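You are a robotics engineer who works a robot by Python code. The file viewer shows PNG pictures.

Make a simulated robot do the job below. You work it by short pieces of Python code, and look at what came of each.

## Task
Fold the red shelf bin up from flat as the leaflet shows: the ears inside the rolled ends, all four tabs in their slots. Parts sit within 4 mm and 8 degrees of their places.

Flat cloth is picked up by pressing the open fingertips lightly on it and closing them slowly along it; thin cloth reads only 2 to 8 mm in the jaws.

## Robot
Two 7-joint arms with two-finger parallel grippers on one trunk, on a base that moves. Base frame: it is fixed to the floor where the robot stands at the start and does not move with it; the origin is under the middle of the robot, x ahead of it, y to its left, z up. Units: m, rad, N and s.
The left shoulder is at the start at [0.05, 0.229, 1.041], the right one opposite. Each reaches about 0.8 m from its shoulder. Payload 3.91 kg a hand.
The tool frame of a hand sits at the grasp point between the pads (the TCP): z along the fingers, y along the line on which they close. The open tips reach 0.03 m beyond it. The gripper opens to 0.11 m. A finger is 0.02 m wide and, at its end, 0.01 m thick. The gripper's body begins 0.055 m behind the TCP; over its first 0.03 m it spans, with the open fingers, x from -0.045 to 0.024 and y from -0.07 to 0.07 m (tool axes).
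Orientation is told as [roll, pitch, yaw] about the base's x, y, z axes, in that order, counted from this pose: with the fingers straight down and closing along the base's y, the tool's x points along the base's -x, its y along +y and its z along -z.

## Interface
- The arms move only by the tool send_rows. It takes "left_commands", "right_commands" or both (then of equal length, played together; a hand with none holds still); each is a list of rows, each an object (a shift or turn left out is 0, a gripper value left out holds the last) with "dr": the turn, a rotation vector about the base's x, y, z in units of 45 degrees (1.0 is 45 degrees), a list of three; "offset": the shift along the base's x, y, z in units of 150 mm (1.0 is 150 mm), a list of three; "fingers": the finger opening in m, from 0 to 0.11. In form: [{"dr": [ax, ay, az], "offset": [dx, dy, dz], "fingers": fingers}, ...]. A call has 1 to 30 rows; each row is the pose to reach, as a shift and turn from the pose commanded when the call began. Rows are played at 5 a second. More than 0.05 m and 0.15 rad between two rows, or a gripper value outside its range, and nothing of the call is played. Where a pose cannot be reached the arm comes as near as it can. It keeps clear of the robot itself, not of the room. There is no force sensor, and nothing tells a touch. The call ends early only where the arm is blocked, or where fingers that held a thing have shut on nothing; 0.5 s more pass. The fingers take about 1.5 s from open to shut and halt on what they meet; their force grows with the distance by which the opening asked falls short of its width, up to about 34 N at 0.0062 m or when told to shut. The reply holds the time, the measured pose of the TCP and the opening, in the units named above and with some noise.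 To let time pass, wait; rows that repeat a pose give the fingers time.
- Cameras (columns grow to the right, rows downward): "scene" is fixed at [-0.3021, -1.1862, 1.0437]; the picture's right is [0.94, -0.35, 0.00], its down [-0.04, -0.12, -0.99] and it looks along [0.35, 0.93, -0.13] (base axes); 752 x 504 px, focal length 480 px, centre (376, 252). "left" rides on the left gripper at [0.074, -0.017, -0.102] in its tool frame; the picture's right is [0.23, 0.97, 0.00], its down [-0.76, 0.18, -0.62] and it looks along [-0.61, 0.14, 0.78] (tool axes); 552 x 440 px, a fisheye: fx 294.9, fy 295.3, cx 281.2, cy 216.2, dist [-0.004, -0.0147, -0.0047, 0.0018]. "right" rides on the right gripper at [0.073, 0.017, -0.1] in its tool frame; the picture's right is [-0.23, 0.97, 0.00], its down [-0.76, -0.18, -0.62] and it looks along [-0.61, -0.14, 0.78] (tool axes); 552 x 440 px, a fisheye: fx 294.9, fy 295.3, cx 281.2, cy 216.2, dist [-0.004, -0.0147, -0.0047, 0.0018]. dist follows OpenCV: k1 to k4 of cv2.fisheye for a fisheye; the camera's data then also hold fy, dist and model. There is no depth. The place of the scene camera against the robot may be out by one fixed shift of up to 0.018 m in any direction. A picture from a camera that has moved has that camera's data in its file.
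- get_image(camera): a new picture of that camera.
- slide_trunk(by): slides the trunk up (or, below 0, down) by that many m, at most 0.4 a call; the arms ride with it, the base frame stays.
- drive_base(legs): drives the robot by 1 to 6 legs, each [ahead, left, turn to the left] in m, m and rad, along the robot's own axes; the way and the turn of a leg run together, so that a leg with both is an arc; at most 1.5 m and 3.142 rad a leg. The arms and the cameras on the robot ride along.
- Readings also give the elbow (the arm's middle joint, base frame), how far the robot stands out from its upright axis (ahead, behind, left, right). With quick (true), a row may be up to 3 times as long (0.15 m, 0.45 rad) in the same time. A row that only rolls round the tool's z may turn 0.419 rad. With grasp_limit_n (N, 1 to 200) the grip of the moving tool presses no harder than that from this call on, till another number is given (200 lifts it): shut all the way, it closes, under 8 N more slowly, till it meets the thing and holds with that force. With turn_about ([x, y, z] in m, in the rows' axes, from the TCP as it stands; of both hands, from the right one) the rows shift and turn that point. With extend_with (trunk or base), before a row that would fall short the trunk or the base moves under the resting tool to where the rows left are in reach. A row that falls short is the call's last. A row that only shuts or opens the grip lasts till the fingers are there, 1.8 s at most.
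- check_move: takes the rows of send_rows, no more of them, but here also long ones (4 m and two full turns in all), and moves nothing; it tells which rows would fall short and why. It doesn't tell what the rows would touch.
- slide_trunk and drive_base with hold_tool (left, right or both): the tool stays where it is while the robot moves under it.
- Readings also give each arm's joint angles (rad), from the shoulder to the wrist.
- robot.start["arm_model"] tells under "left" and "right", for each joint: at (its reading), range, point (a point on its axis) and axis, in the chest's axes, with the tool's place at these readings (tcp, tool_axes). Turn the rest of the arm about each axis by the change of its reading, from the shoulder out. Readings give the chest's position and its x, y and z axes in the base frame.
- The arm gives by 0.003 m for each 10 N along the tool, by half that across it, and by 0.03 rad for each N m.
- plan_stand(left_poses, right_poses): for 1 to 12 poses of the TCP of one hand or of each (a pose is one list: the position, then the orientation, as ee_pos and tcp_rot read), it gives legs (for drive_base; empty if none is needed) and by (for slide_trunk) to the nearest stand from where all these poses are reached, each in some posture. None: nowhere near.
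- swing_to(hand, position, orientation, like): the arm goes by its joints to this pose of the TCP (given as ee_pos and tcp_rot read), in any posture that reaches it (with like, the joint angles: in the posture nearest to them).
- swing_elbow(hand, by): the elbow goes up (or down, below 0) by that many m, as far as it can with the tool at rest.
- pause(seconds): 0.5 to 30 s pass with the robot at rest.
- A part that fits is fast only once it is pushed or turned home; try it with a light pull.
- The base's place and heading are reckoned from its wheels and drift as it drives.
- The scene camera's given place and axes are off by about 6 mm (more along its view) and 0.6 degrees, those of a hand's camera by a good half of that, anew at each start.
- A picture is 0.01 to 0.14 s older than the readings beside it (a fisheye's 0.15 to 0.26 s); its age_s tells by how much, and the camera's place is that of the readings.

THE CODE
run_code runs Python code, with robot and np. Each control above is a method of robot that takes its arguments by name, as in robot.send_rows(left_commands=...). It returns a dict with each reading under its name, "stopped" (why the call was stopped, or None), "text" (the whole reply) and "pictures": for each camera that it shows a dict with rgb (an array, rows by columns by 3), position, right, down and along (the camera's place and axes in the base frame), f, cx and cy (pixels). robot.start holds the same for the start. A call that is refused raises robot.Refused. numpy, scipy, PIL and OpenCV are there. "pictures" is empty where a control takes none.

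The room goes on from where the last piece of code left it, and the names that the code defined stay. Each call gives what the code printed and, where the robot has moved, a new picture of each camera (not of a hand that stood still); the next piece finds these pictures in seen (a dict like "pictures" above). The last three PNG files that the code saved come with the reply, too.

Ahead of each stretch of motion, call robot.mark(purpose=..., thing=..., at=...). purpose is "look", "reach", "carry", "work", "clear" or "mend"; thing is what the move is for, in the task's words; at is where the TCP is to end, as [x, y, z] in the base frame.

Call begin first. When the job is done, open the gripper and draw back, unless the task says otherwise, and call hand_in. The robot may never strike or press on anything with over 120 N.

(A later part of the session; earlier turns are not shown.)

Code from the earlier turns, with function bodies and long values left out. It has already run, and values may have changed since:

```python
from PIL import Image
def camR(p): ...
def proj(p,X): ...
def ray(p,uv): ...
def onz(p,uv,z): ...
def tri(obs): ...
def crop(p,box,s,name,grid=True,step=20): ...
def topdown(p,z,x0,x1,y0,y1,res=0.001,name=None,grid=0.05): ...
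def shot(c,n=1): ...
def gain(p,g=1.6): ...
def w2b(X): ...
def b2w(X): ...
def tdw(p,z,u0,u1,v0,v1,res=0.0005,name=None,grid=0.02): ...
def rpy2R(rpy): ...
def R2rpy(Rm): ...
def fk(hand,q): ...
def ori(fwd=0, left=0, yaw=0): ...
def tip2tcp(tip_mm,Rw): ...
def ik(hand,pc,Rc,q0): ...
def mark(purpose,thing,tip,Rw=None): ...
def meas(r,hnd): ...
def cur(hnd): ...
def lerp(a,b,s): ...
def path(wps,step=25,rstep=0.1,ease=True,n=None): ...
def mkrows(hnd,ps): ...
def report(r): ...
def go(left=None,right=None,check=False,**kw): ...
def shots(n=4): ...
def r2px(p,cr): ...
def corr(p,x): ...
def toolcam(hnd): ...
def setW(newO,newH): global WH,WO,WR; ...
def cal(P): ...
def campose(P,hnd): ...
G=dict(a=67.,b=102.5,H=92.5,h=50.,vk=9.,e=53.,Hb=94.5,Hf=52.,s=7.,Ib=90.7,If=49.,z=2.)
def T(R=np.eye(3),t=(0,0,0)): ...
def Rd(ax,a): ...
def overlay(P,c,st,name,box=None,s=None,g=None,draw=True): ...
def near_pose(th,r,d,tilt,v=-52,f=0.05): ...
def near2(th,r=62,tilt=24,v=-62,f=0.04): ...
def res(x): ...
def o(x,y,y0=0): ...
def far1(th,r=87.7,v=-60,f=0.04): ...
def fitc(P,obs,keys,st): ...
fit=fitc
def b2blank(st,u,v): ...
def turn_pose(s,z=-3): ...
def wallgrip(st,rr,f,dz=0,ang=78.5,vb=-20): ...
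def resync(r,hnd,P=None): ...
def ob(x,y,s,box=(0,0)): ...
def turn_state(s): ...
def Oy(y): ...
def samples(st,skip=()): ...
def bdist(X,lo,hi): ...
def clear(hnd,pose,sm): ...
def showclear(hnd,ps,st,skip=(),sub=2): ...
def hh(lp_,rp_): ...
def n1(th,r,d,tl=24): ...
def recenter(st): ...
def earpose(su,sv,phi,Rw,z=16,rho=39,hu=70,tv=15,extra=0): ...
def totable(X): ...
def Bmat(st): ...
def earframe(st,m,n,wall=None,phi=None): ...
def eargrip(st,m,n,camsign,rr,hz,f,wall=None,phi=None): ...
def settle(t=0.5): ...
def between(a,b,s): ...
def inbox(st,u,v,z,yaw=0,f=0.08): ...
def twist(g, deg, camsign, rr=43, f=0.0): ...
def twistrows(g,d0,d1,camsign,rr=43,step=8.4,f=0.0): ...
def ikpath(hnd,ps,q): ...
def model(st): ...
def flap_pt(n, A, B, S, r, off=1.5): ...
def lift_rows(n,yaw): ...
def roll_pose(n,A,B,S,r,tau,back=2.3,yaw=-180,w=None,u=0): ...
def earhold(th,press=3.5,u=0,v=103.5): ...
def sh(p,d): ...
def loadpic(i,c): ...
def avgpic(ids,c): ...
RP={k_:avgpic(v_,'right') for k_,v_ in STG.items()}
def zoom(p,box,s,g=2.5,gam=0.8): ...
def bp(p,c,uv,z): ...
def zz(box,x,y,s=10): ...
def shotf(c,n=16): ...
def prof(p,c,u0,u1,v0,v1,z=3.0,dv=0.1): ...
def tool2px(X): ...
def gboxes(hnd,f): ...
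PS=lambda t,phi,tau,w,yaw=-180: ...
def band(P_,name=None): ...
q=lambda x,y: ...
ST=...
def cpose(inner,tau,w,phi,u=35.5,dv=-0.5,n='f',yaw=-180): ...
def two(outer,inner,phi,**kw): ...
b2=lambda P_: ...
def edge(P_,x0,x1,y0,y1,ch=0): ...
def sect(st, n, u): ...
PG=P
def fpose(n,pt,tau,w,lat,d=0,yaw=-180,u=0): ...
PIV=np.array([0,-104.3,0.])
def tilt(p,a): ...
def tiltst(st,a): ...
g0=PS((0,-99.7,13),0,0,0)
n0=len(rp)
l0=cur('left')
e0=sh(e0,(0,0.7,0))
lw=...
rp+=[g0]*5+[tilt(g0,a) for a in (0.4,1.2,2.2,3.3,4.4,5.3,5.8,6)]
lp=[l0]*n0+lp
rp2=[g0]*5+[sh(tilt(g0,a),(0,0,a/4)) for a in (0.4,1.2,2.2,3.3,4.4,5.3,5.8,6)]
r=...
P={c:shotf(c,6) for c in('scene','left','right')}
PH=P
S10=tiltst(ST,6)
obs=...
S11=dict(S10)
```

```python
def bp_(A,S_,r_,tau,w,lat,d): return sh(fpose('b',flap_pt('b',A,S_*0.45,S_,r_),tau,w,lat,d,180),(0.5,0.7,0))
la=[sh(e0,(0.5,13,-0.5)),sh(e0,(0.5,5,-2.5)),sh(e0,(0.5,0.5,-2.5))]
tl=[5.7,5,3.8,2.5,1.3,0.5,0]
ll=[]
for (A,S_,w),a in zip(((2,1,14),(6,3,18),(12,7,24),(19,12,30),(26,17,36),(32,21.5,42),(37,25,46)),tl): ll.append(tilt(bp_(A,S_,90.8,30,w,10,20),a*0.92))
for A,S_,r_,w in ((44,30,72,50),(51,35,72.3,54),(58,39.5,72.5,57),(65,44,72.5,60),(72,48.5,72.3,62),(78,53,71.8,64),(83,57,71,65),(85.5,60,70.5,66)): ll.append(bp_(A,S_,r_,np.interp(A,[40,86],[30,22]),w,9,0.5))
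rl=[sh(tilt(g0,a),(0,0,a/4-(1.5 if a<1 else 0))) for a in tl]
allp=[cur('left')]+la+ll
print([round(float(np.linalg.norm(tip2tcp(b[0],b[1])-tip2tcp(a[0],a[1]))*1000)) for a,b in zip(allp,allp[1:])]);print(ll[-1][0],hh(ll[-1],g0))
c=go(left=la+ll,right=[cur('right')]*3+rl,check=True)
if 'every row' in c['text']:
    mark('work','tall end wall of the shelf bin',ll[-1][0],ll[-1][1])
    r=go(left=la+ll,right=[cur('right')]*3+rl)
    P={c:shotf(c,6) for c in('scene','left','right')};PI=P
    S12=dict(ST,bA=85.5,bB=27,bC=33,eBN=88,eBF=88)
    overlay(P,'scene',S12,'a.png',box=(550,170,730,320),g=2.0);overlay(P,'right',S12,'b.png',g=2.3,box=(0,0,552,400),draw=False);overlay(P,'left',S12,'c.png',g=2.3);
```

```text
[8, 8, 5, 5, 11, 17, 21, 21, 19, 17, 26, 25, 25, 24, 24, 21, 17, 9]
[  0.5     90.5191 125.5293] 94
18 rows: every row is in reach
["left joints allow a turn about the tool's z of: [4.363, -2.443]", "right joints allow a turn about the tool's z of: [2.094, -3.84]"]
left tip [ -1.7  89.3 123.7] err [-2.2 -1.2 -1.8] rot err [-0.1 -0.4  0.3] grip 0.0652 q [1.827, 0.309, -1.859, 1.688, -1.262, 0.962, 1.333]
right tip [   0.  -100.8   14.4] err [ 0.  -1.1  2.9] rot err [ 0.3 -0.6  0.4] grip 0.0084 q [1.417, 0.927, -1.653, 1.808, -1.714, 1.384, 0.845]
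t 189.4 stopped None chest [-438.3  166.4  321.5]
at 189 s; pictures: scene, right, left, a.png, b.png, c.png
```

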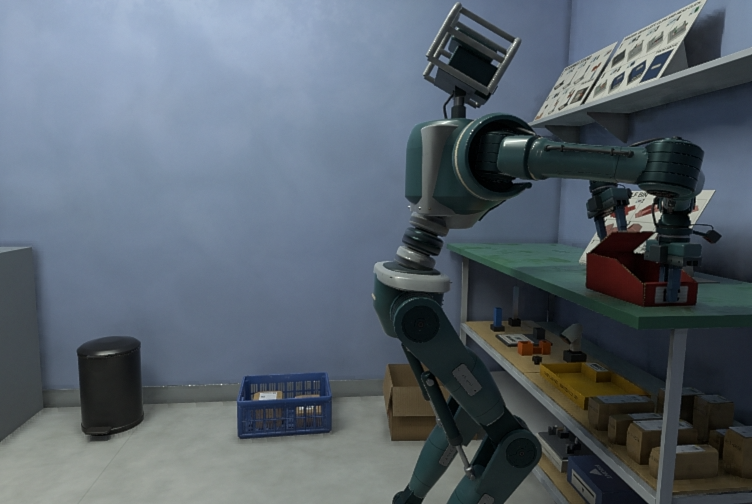

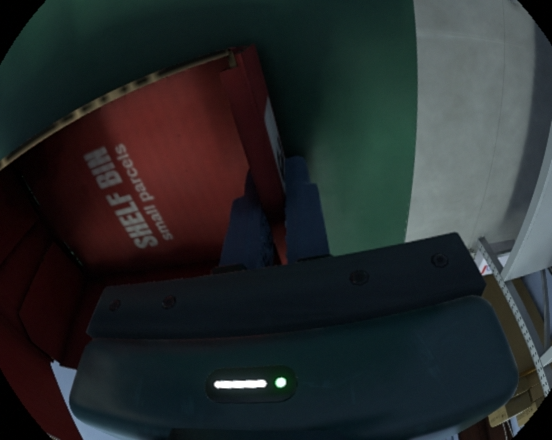

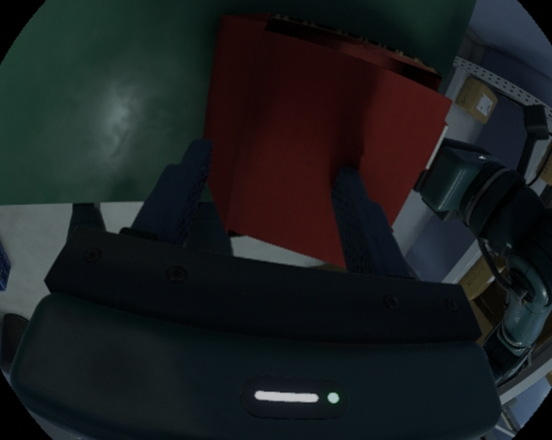

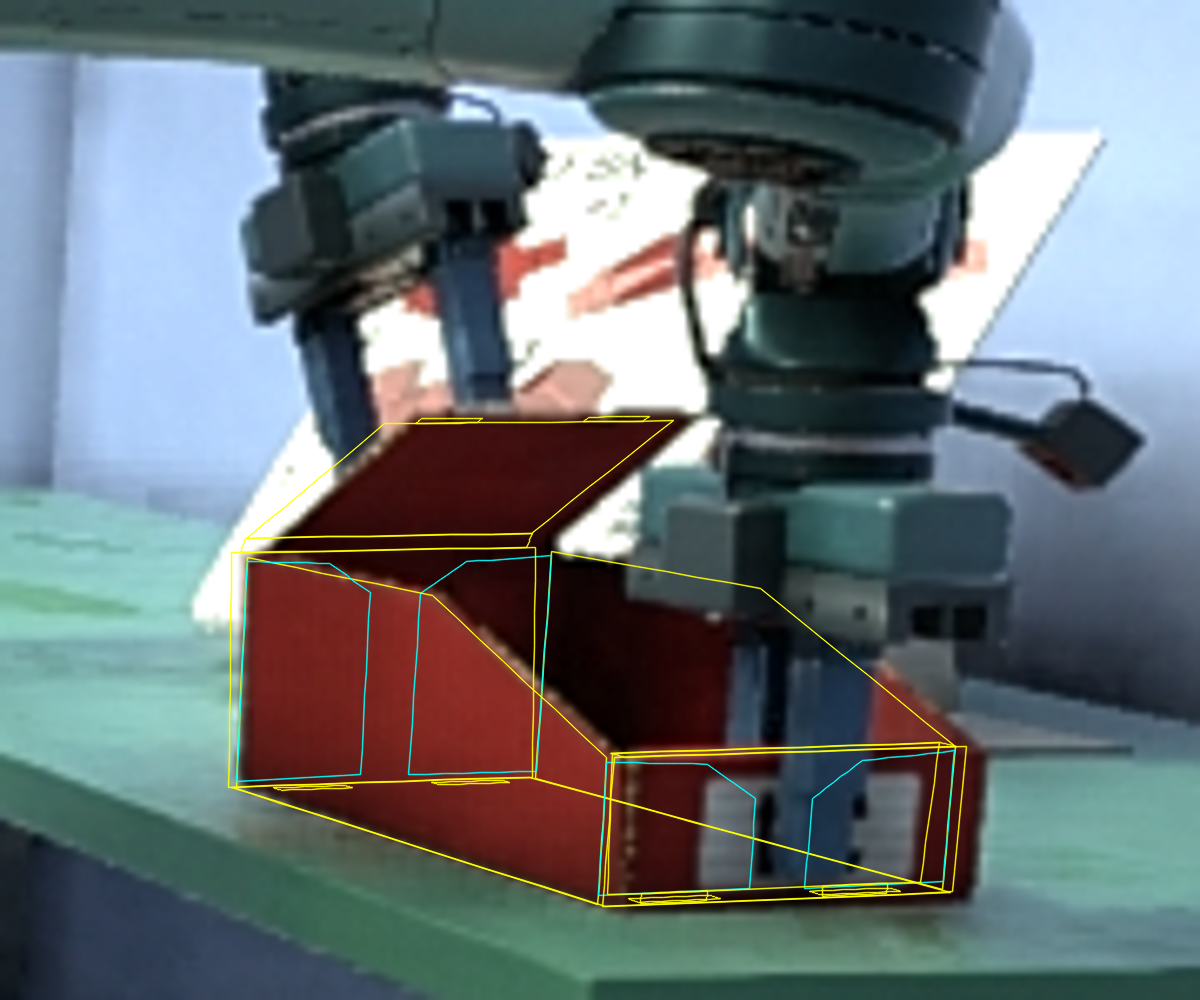

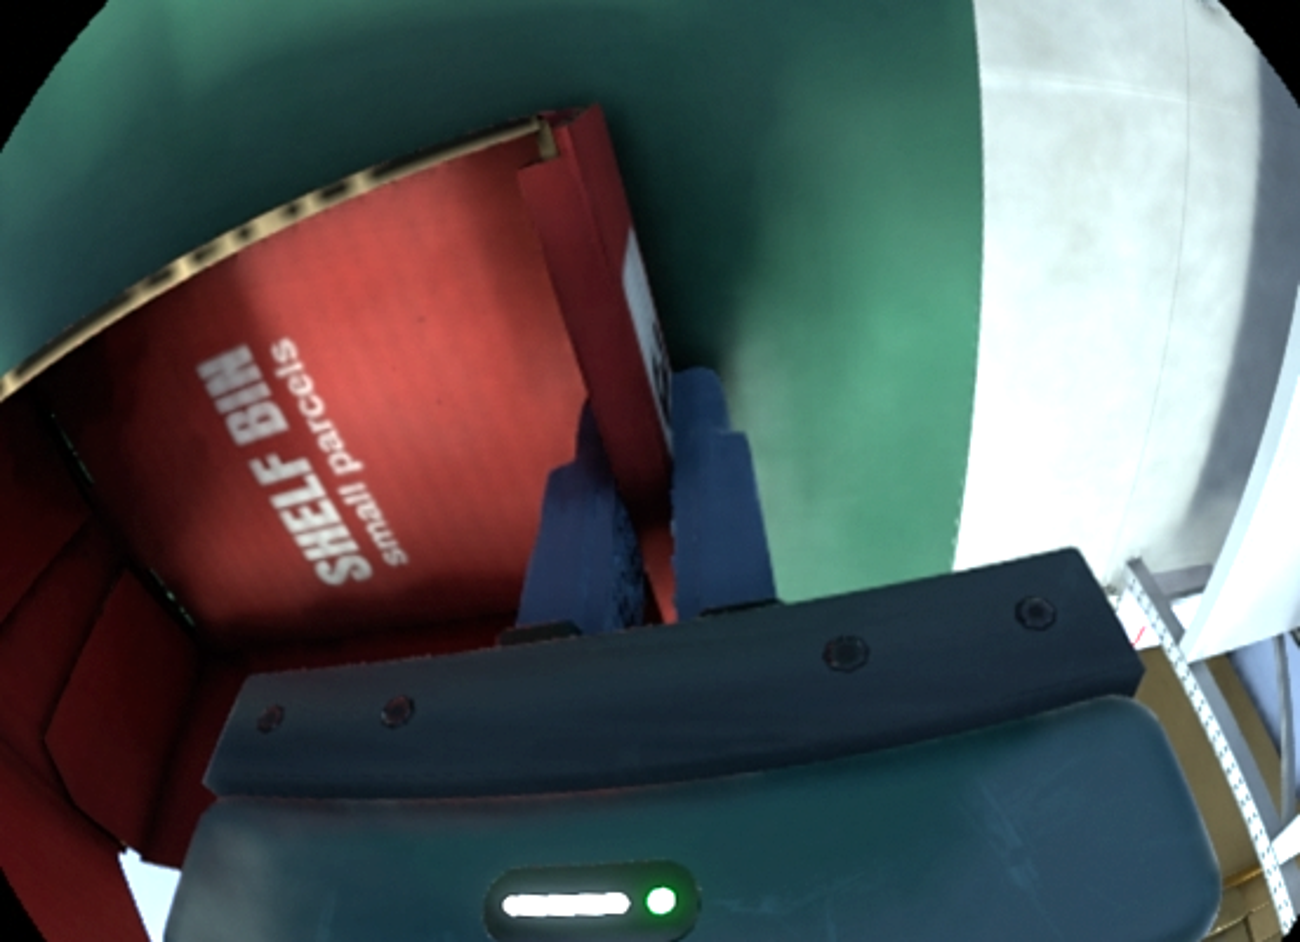

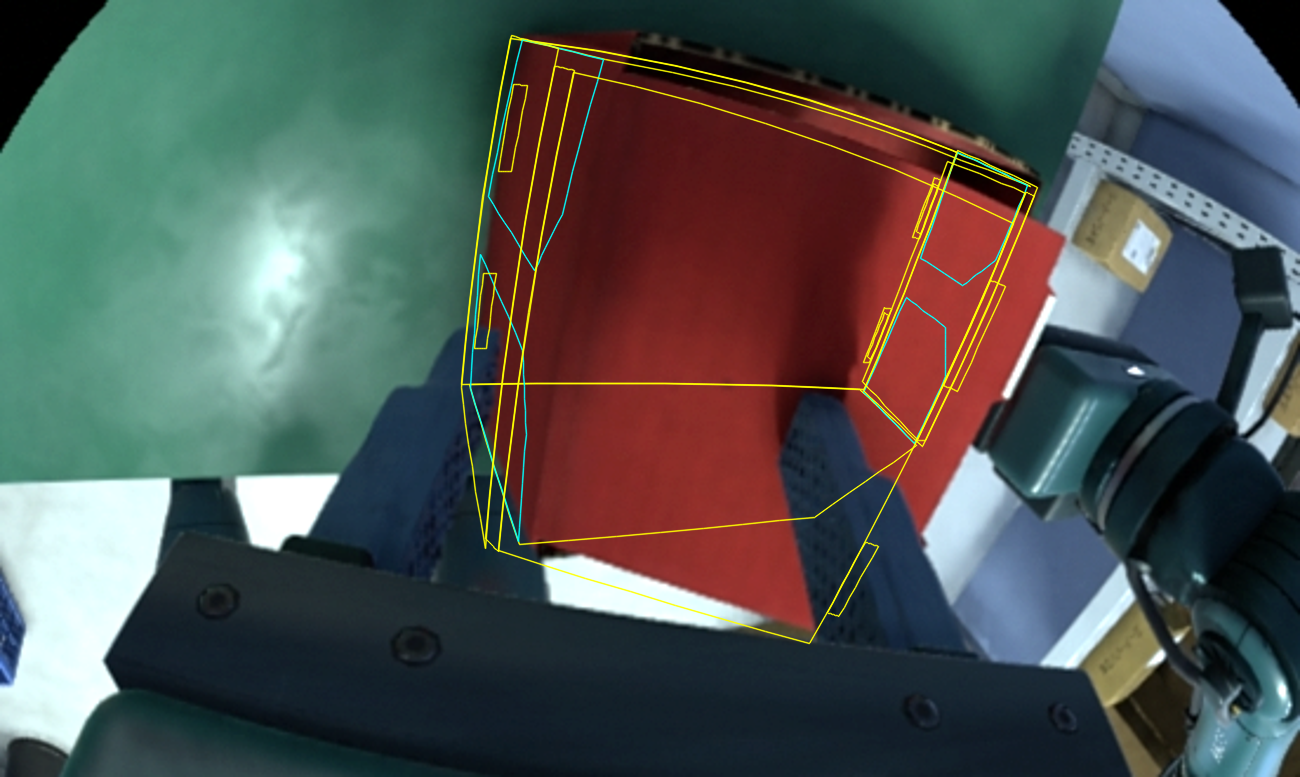

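```python
Image.fromarray(np.vstack([zoom(P['left'],(210,0,340,55),10,g=3.5),zoom(P['left'],(190,205,320,260),10,g=3.5)])).save('a.png')
Image.fromarray(np.hstack([zoom(P['right'],(0,250,100,400),6,g=4.5),zoom(PH['right'],(0,250,100,400),6,g=3.5)])).save('b.png')
Image.fromarray(np.vstack([zoom(P['scene'],(575,240,705,312),8,g=2.6),zoom(PG['scene'],(575,240,705,312),8,g=2.6)])).save('c.png')
print(campose(P,'left'),campose(P,'right'))
```

```text
[  0.0462  86.7997 123.8613] [ -1.7605 -99.3414  13.1787]
at 189 s; pictures: a.png, b.png, c.png
```

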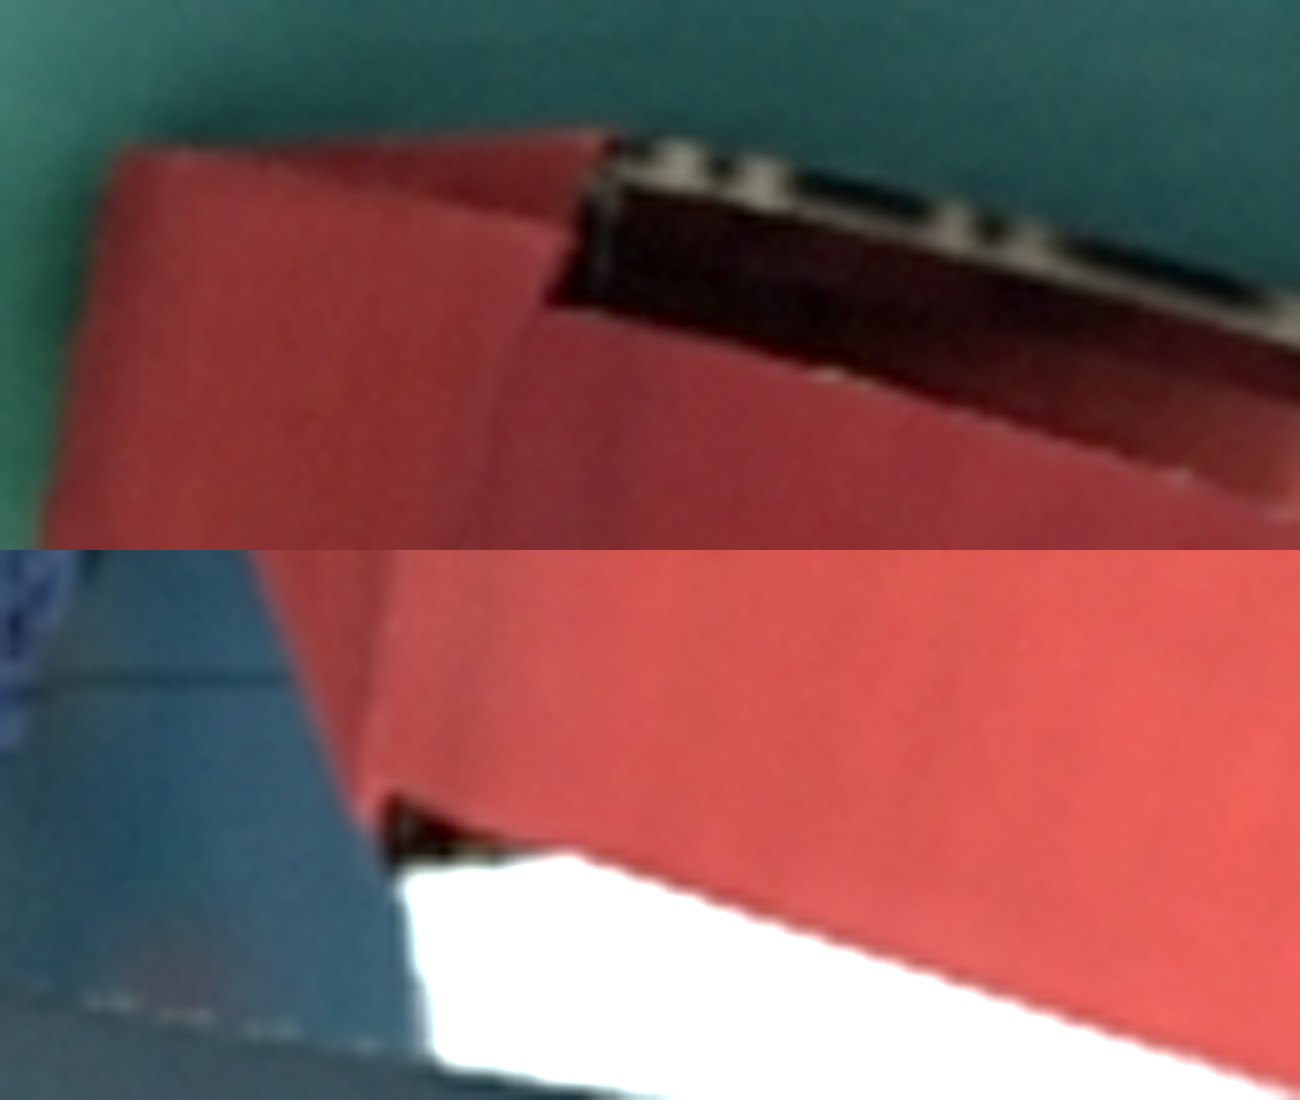

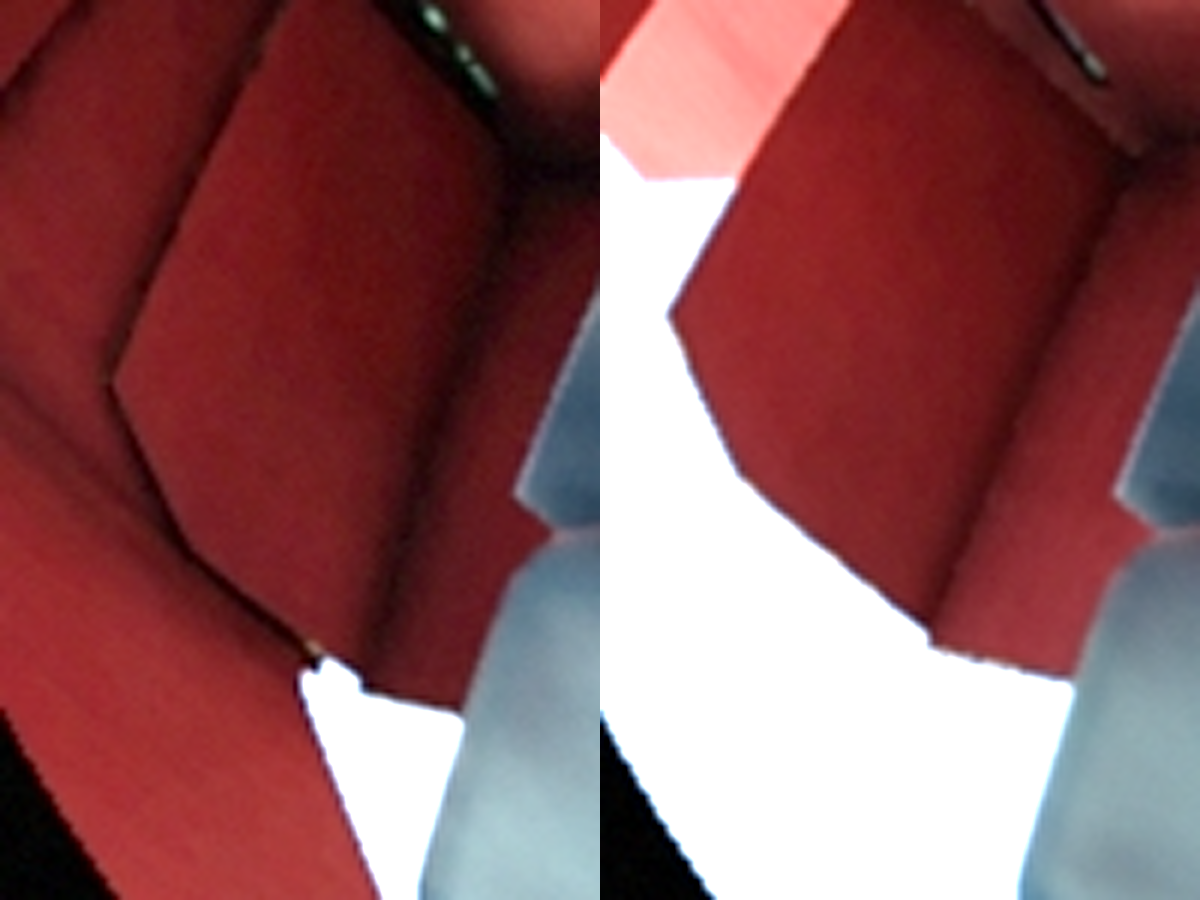

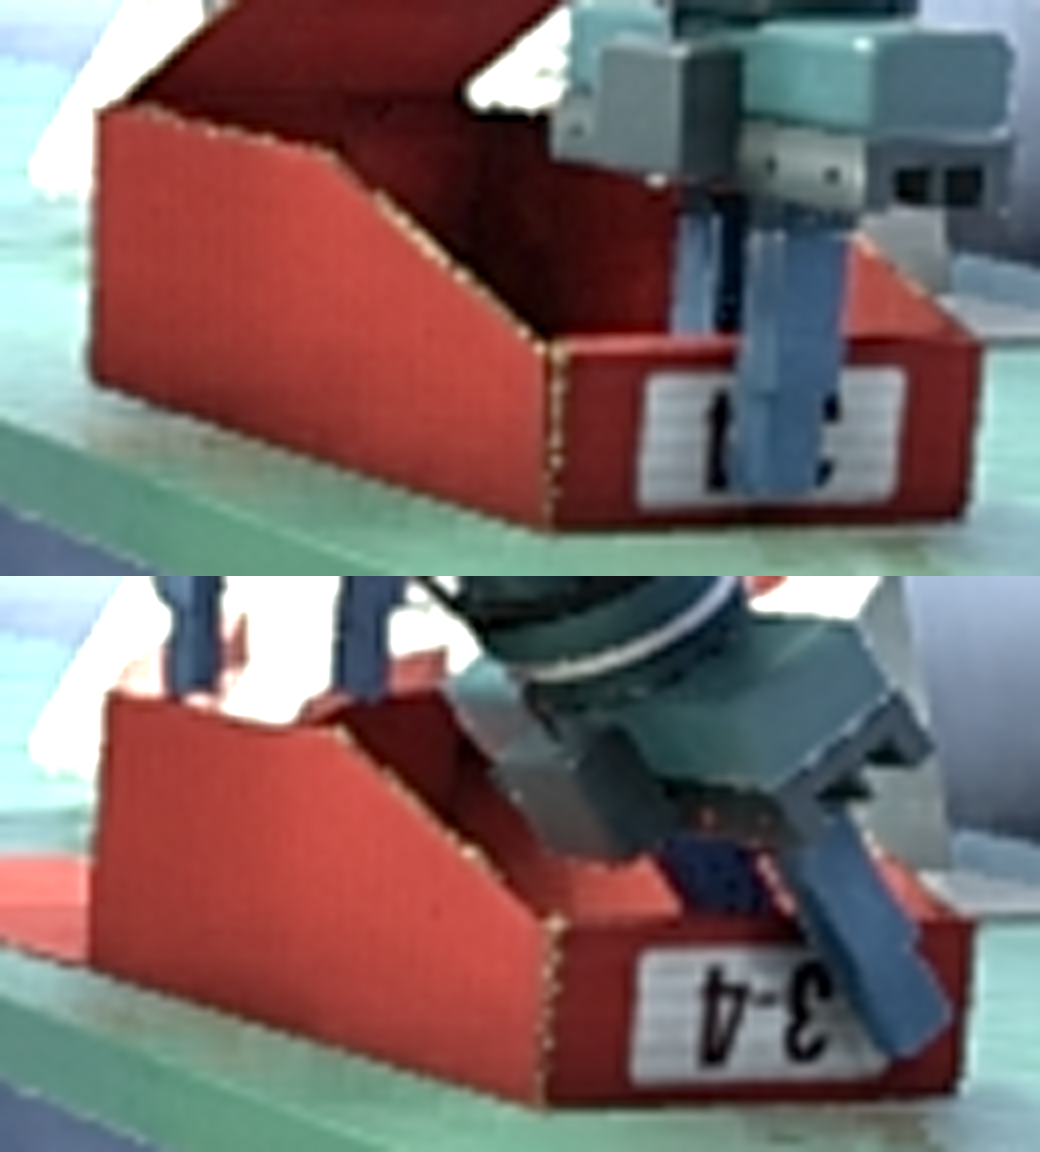

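```python
obs=[('left','bA',3,np.array(zz((210,0),562,229))),('left','bA',0,np.array(zz((210,0),135,152))),('left','N',1,np.array(zz((210,0),605,160))),('left','bA',2,np.array(zz((190,205),372,278))),('left','F',1,np.array(zz((190,205),405,308))),('left','bC',3,o(1063,237)),('left','tb-1','c',o(1029,348))]
S13=dict(S12,bA=90,bB=20);S13.update(fit(P,obs,['u','v','yaw','bA','bC','N','F'],S13));fit(P,obs,['u','v','yaw','dz','bA','bC','N','F'],S13)
tp=campose(P,'left');Rl=cur('left')[1];w_=65.2
for nm,y in (('pad',w_/2),('back',w_/2+10),('outer',-w_/2)):
    X=tp+Rl@np.array([0,y,0]);hc=model(S13)['bC'][:2].mean(0);d=model(S13)['bC'][2:].mean(0)-hc;d/=np.linalg.norm(d)
    print(nm,np.round(X,1),'r',round((X-hc)@d,1),'off',round(np.cross(d,X-hc)[0],1))
```

```text
{'u': 2.3, 'v': -5.9, 'yaw': -179.2, 'bA': 90.8, 'bC': 30.3, 'N': 86.7, 'F': 85.3} [-0.7  0.6  0.9 -0.2 -0.2 -0.   1.4 -2.5 -0.6 -0.1  0.7  0.4 -1.8  0.2]
{'u': 2.2, 'v': -4.9, 'yaw': -179.3, 'dz': 3.2, 'bA': 90.8, 'bC': 33.2, 'N': 86.8, 'F': 87.0} [-0.6  0.4  0.5 -0.4  0.1  0.   0.7  0.1 -0.7 -0.1  1.3  0.3 -1.1 -0.5]
pad [  0.   56.6 136.1] r 51.1 off -3.9
back [  0.   47.3 139.9] r 60.7 off -1.0
outer [  0.  117.  111.6] r -11.3 off -22.8
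at 189 s; pictures: none, as the robot has not moved
```

```python
def broll(B,S_,r_,tau,bk=2.3,dv=-2):
    pt=flap_pt('b',90,B,S_,r_);back=bk+max(0,(95-pt[1])*np.tan(np.radians(-tau)))
    return sh(fpose('b',pt,tau,(pt[0]+back)/np.cos(np.radians(max(tau,0))),0,0.5,180),(1,dv,0))
lr=[broll(25,63,51.5,22,9),broll(30,76,52,22,6),broll(36,89,52.5,22,4),broll(42,101,53.5,21,3),broll(47,113,55.5,18,2.5),broll(52,124,58,14.5),broll(56,134,61,11),broll(59,143,64,7.5)]
for p in lr:
    l=p[1][:,1]*p[2]*500;print(np.round(p[0],1),round(p[2],4),np.round(p[0]+l,1),np.round(p[0]-l,1),hh(p,g0),clear('left',p,samples(dict(S13,u=1,v=-2),('bA','bB','bC','tb1','tb-1','eBN','eBF'))))
mark('work','inner panel of the tall end wall',lr[-1][0],lr[-1][1])
r=go(left=lr)
P={c:shotf(c,8) for c in('scene','left','right')};PJ=P
S14=dict(ST,bA=90,bB=59,bC=84,eBN=90,eBF=90,N=87,F=87)
overlay(P,'scene',S14,'a.png',box=(560,190,730,320),g=2.0,draw=False);overlay(P,'right',S14,'b.png',g=2.8,box=(0,0,552,400),draw=False);overlay(P,'left',dict(S14,v=-2,u=1),'c.png',g=2.6);print(campose(P,'left'))
```

```text
[  1.  88. 111.] 0.0747 [  1.   53.4 125. ] [  1.  122.6  97.1] 88 (63.9, 'tip-1', 'N')
[  1.   81.6 100.5] 0.0725 [  1.   48.  114.1] [  1.  115.2  86.9] 82 (61.1, 'tip-1', 'N')
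[ 1.  76.7 89.3] 0.0683 [  1.   45.  102.1] [  1.  108.4  76.5] 79 (59.1, 'tip-1', 'N')
[ 1.  74.2 79. ] 0.0644 [ 1.  44.2 90.5] [  1.  104.3  67.4] 79 (58.1, 'tip-1', 'N')
[ 1.  74.4 69. ] 0.062 [ 1.  44.9 78.6] [  1.  103.8  59.4] 81 (54.6, 'tip-1', 'floor')
[ 1.  75.5 59.9] 0.0582 [ 1.  47.3 67.2] [  1.  103.7  52.7] 83 (48.5, 'tip-1', 'floor')
[ 1.  77.4 51.6] 0.0536 [ 1.  51.1 56.7] [  1.  103.7  46.5] 82 (43.1, 'tip-1', 'floor')
[ 1.  79.9 44.4] 0.048 [ 1.  56.1 47.5] [  1.  103.7  41.3] 79 (38.2, 'tip-1', 'floor')
["left joints allow a turn about the tool's z of: [4.363, -2.094]"]
left tip [ 0.9 80.7 46.4] err [-0.1  0.7  2. ] rot err [ 0.3 -0.5  0.1] grip 0.048 q [1.761, 0.063, -1.998, 1.487, -1.309, 1.056, 1.377]
right tip [  -0.2 -101.1   14.5] err [-0.2 -1.4  3. ] rot err [-0.1 -0.6  0.3] grip 0.0084 q [1.417, 0.923, -1.655, 1.805, -1.717, 1.388, 0.848]
t 191.5 stopped None chest [-438.3  166.6  322.3]
[ 1.9053 78.2371 45.3248]
at 191 s; pictures: scene, left, a.png, b.png, c.png
```

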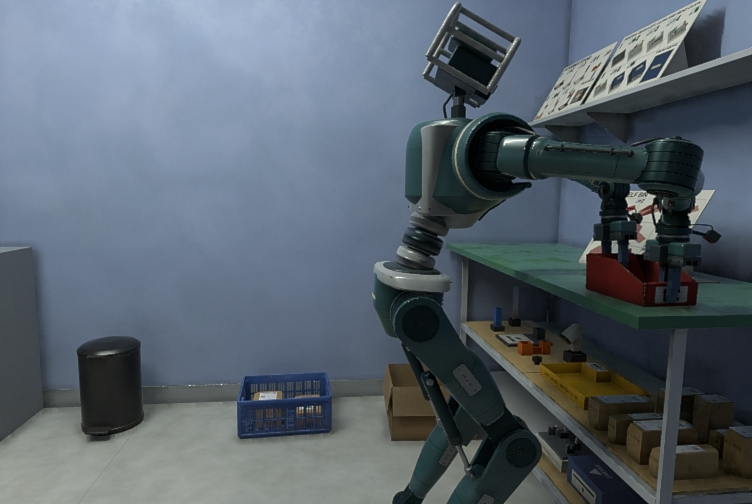

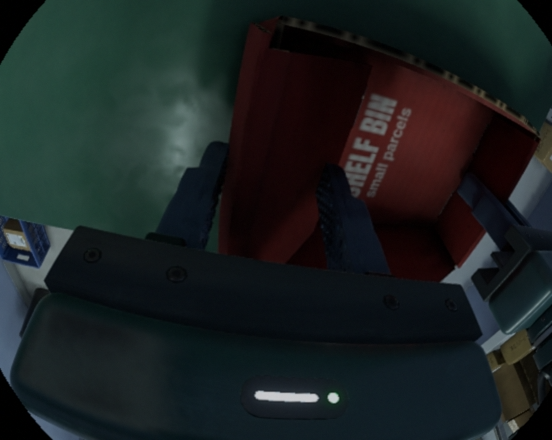

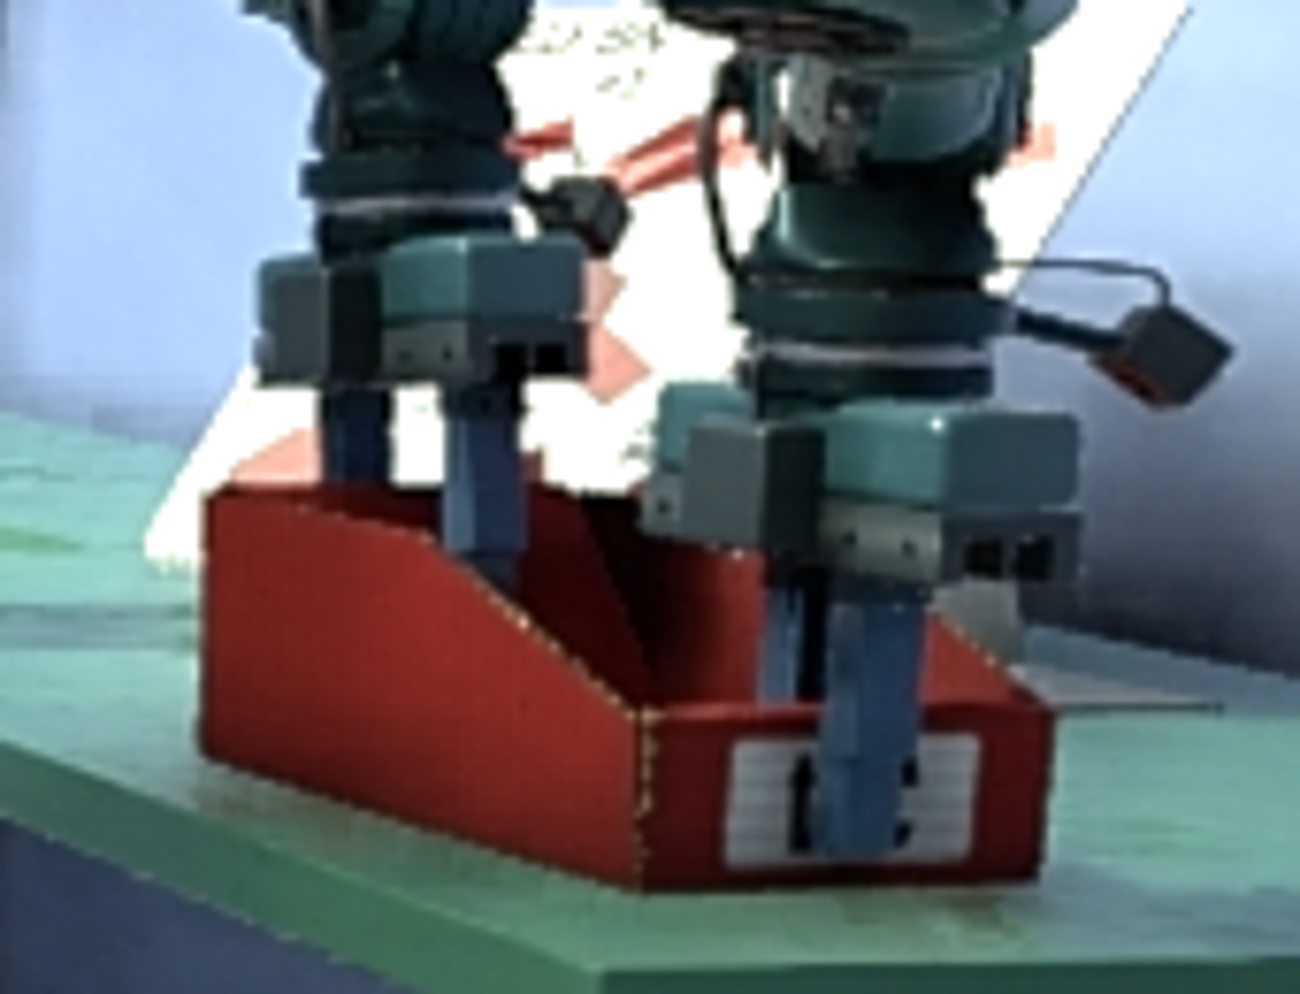

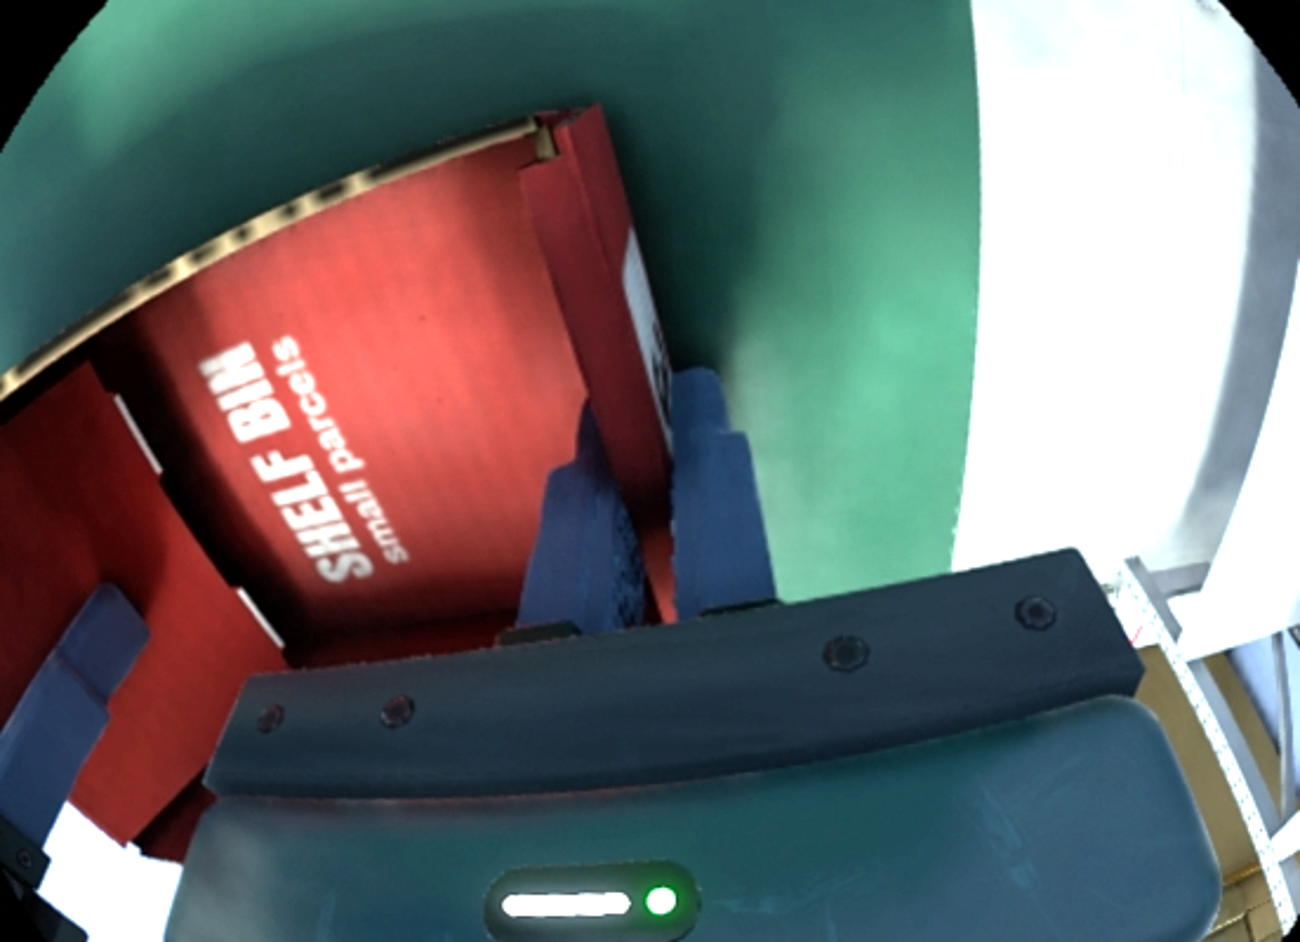

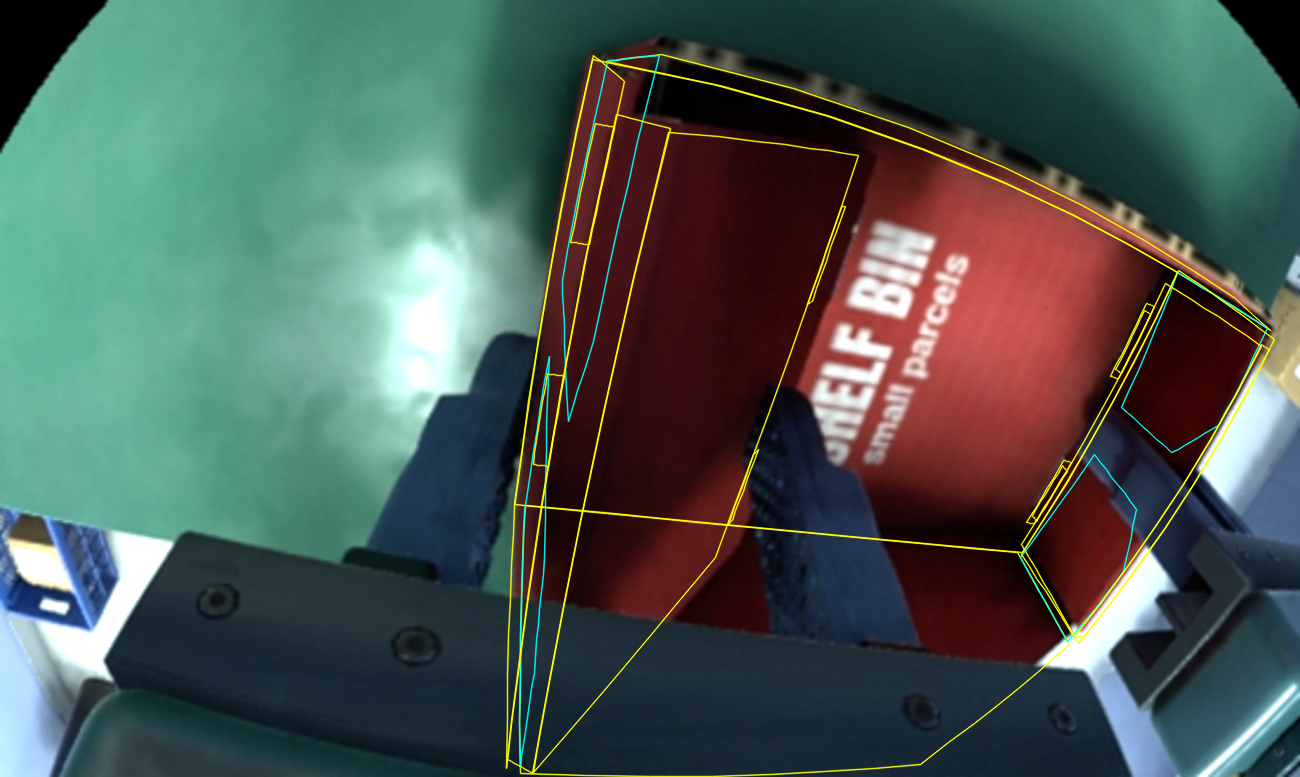

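```python
lr=[broll(61,151,67,4.5),broll(62,158,70,2),broll(63,165,73,-0.5),broll(64,171,75.5,-2.3),broll(65,176,77,-3.2)]
lr.append((np.array([1,100.4,20.]),lr[-1][1],0.0))
for p in lr:
    l=p[1][:,1]*p[2]*500;print(np.round(p[0],1),round(p[2],4),np.round(p[0]+l,1),np.round(p[0]-l,1),hh(p,g0))
mark('work','inner panel of the tall end wall, tabs into slots',lr[-1][0],lr[-1][1])
r=go(left=lr,grasp_limit_n=24)
P={c:shotf(c,10) for c in('scene','left','right')};PK=P;print(campose(P,'left'))
b3=lambda P_:zoom(P_['scene'],(580,238,652,272),18,g=2.2)
Image.fromarray(np.vstack([b3(PJ),b3(P)])).save('a.png')
Image.fromarray(zoom(P['right'],(0,150,130,400),4,g=3.5)).save('b.png')
overlay(P,'left',S14,'c.png',g=2.8,draw=False);
```

```text
[ 1.  82.9 38. ] 0.0419 [ 1.  62.  39.7] [  1.  103.8  36.4] 77
[ 1.  86.  32.5] 0.0357 [ 1.  68.1 33.1] [  1.  103.8  31.9] 77
[ 1.  89.9 27.4] 0.029 [ 1.  75.4 27.2] [  1.  104.4  27.5] 76
[ 1.  94.5 23.4] 0.0243 [ 1.  82.4 22.9] [  1.  106.7  23.9] 77
[ 1.  98.4 21. ] 0.0192 [ 1.  88.8 20.4] [  1.  107.9  21.5] 78
[  1.  100.4  20. ] 0.0 [  1.  100.4  20. ] [  1.  100.4  20. ] 80
["left joints allow a turn about the tool's z of: [4.363, -1.92]"]
left tip [ 1.1 92.2 29.3] err [ 0.1 -8.2  9.3] rot err [-2.6 -0.3  0. ] grip 0.0234 q [1.751, -0.016, -2.044, 1.41, -1.299, 1.154, 1.374]
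right tip [  -0.2 -101.    14.5] err [-0.2 -1.3  3. ] rot err [ 0.  -0.6  0.3] grip 0.0084 q [1.415, 0.92, -1.655, 1.801, -1.717, 1.386, 0.846]
t 193.3 stopped None chest [-439.8  165.9  323.5]
[ 2.4144 90.3874 29.4434]
at 194 s; pictures: scene, left, a.png, b.png, c.png
```

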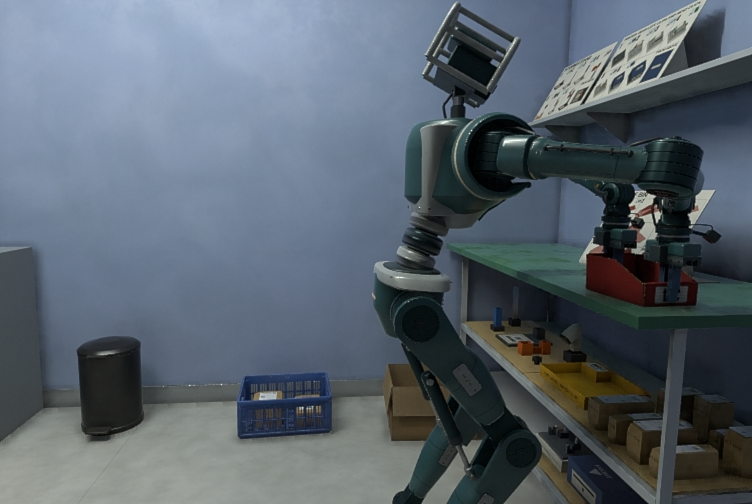

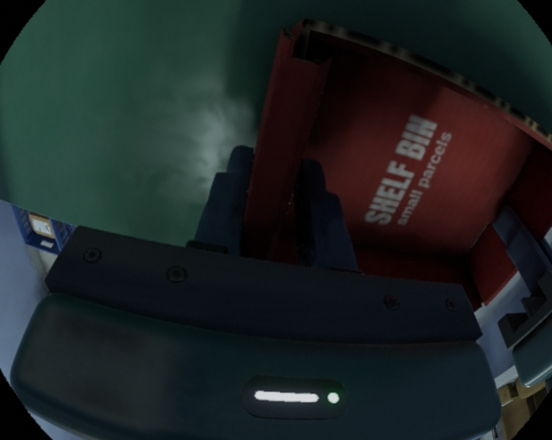

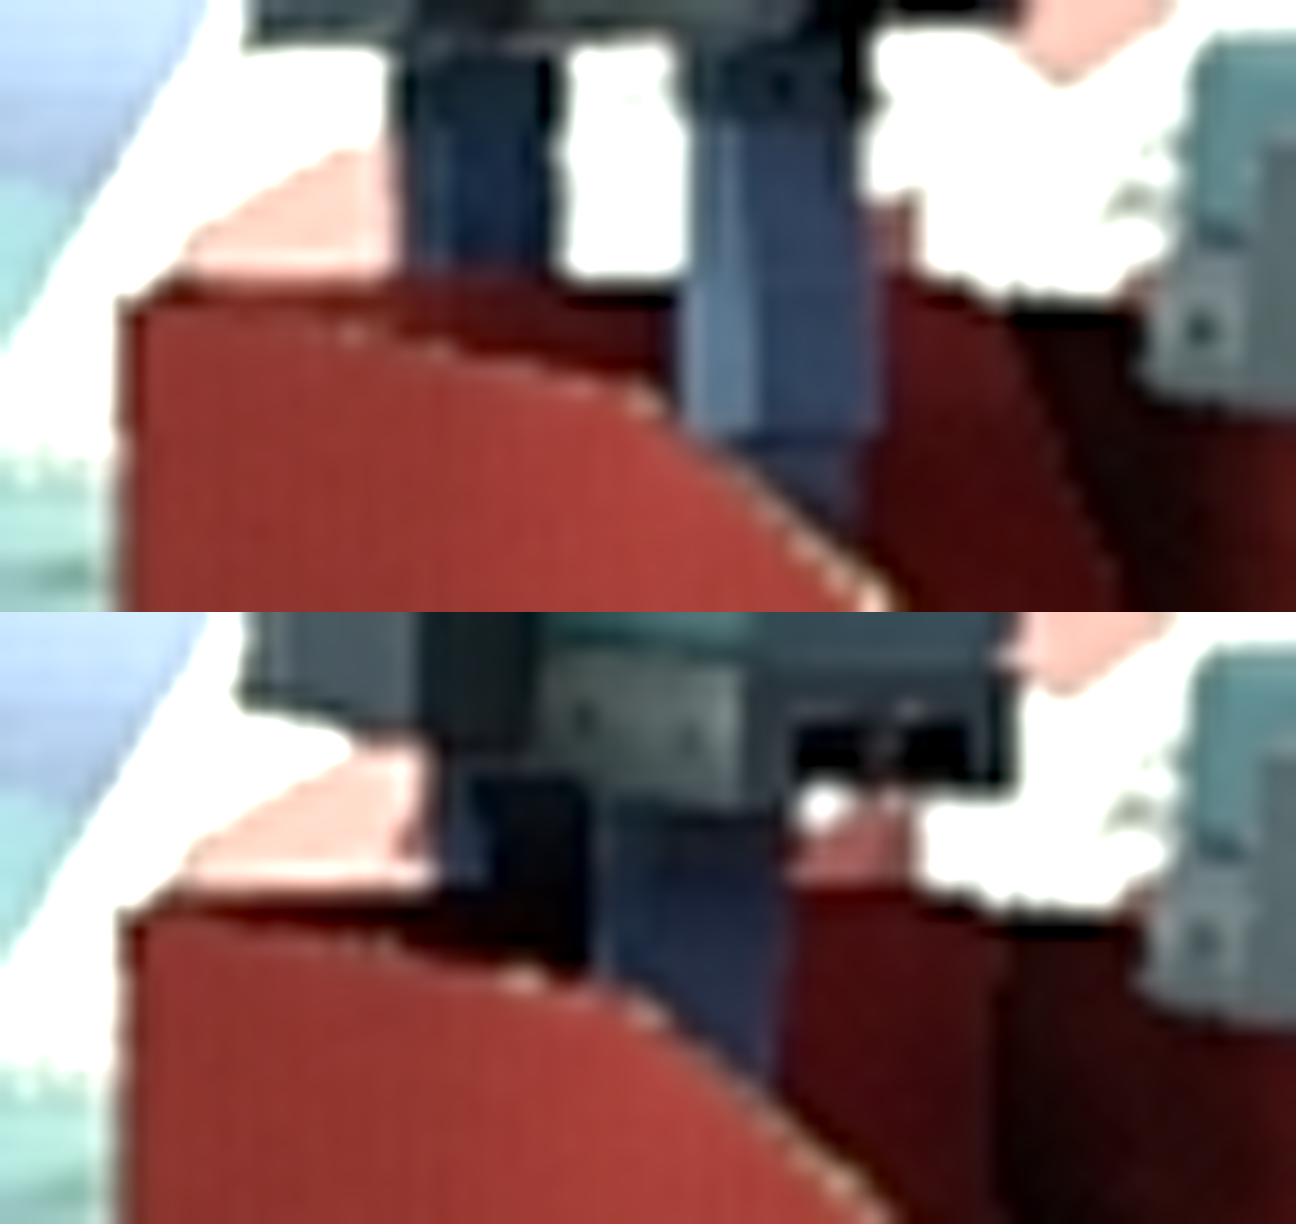

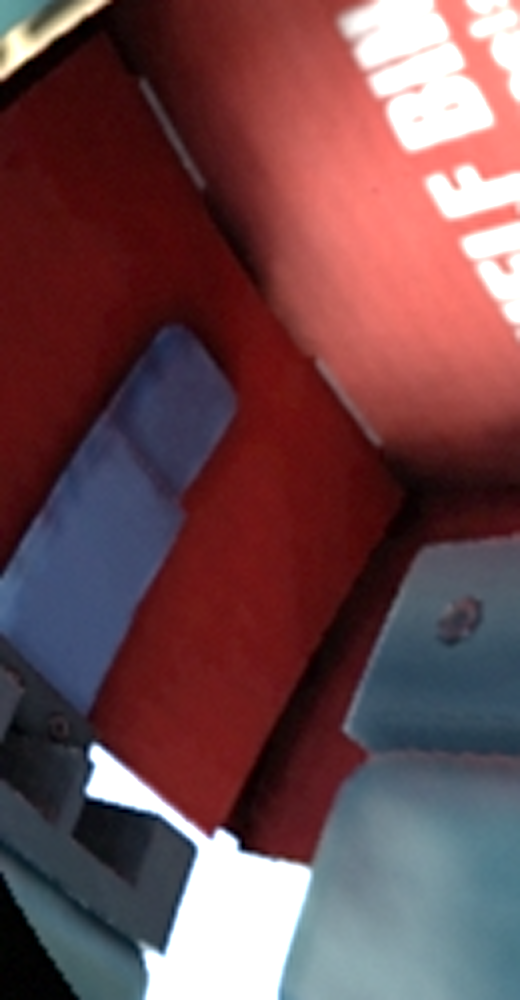

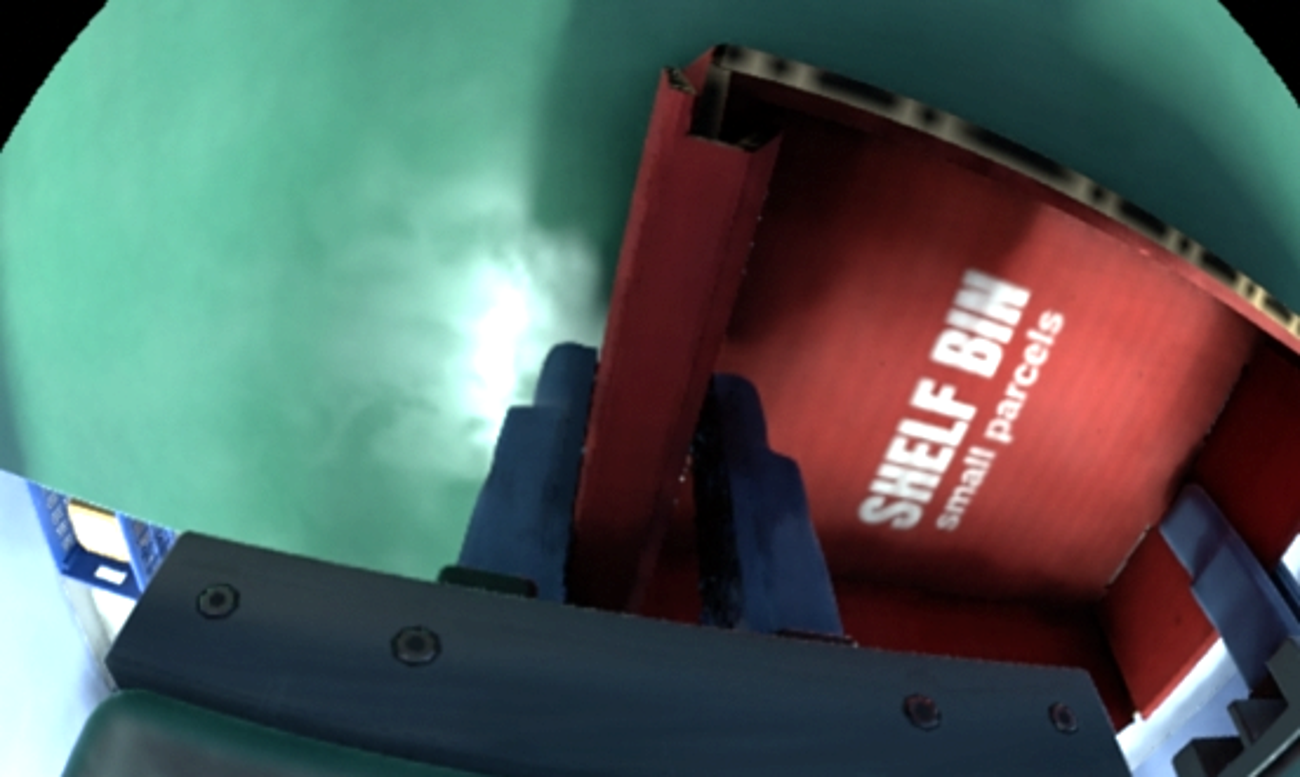

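```python
Ol=cur('left')[1]
lr=[(np.array([1,98.5,24.]),Ol,0.0),(np.array([1,97.5,28.]),Ol,0.0),(np.array([1,98.5,30.5]),Ol,0.0),(np.array([1,100,31.5]),Ol,0.0)]
mark('work','inner panel of the tall end wall, tabs into slots',lr[-1][0],lr[-1][1])
r=go(left=lr,grasp_limit_n=28)
P={c:shotf(c,10) for c in('scene','left','right')};PL=P;print(campose(P,'left'))
Image.fromarray(np.vstack([b3(PK),b3(P)])).save('a.png')
Image.fromarray(np.hstack([zoom(PK['right'],(0,150,110,290),6,g=4),zoom(P['right'],(0,150,110,290),6,g=4)])).save('b.png')
overlay(P,'left',S14,'c.png',g=2.8,draw=False);
```

```text
["left joints allow a turn about the tool's z of: [4.363, -1.92]"]
left tip [ 2.3 99.5 32.7] err [ 1.3 -0.5  1.2] rot err [-1.7 -0.2 -0.1] grip 0.0088 q [1.761, -0.005, -2.042, 1.419, -1.295, 1.171, 1.367]
right tip [  -0.  -101.3   14.4] err [-0.  -1.6  2.9] rot err [-0.  -0.6 -0.2] grip 0.0084 q [1.417, 0.923, -1.655, 1.805, -1.717, 1.386, 0.853]
t 196.1 stopped None chest [-438.3  165.4  321.8]
[ 4.0958 97.627  33.7456]
at 196 s; pictures: scene, left, a.png, b.png, c.png
```

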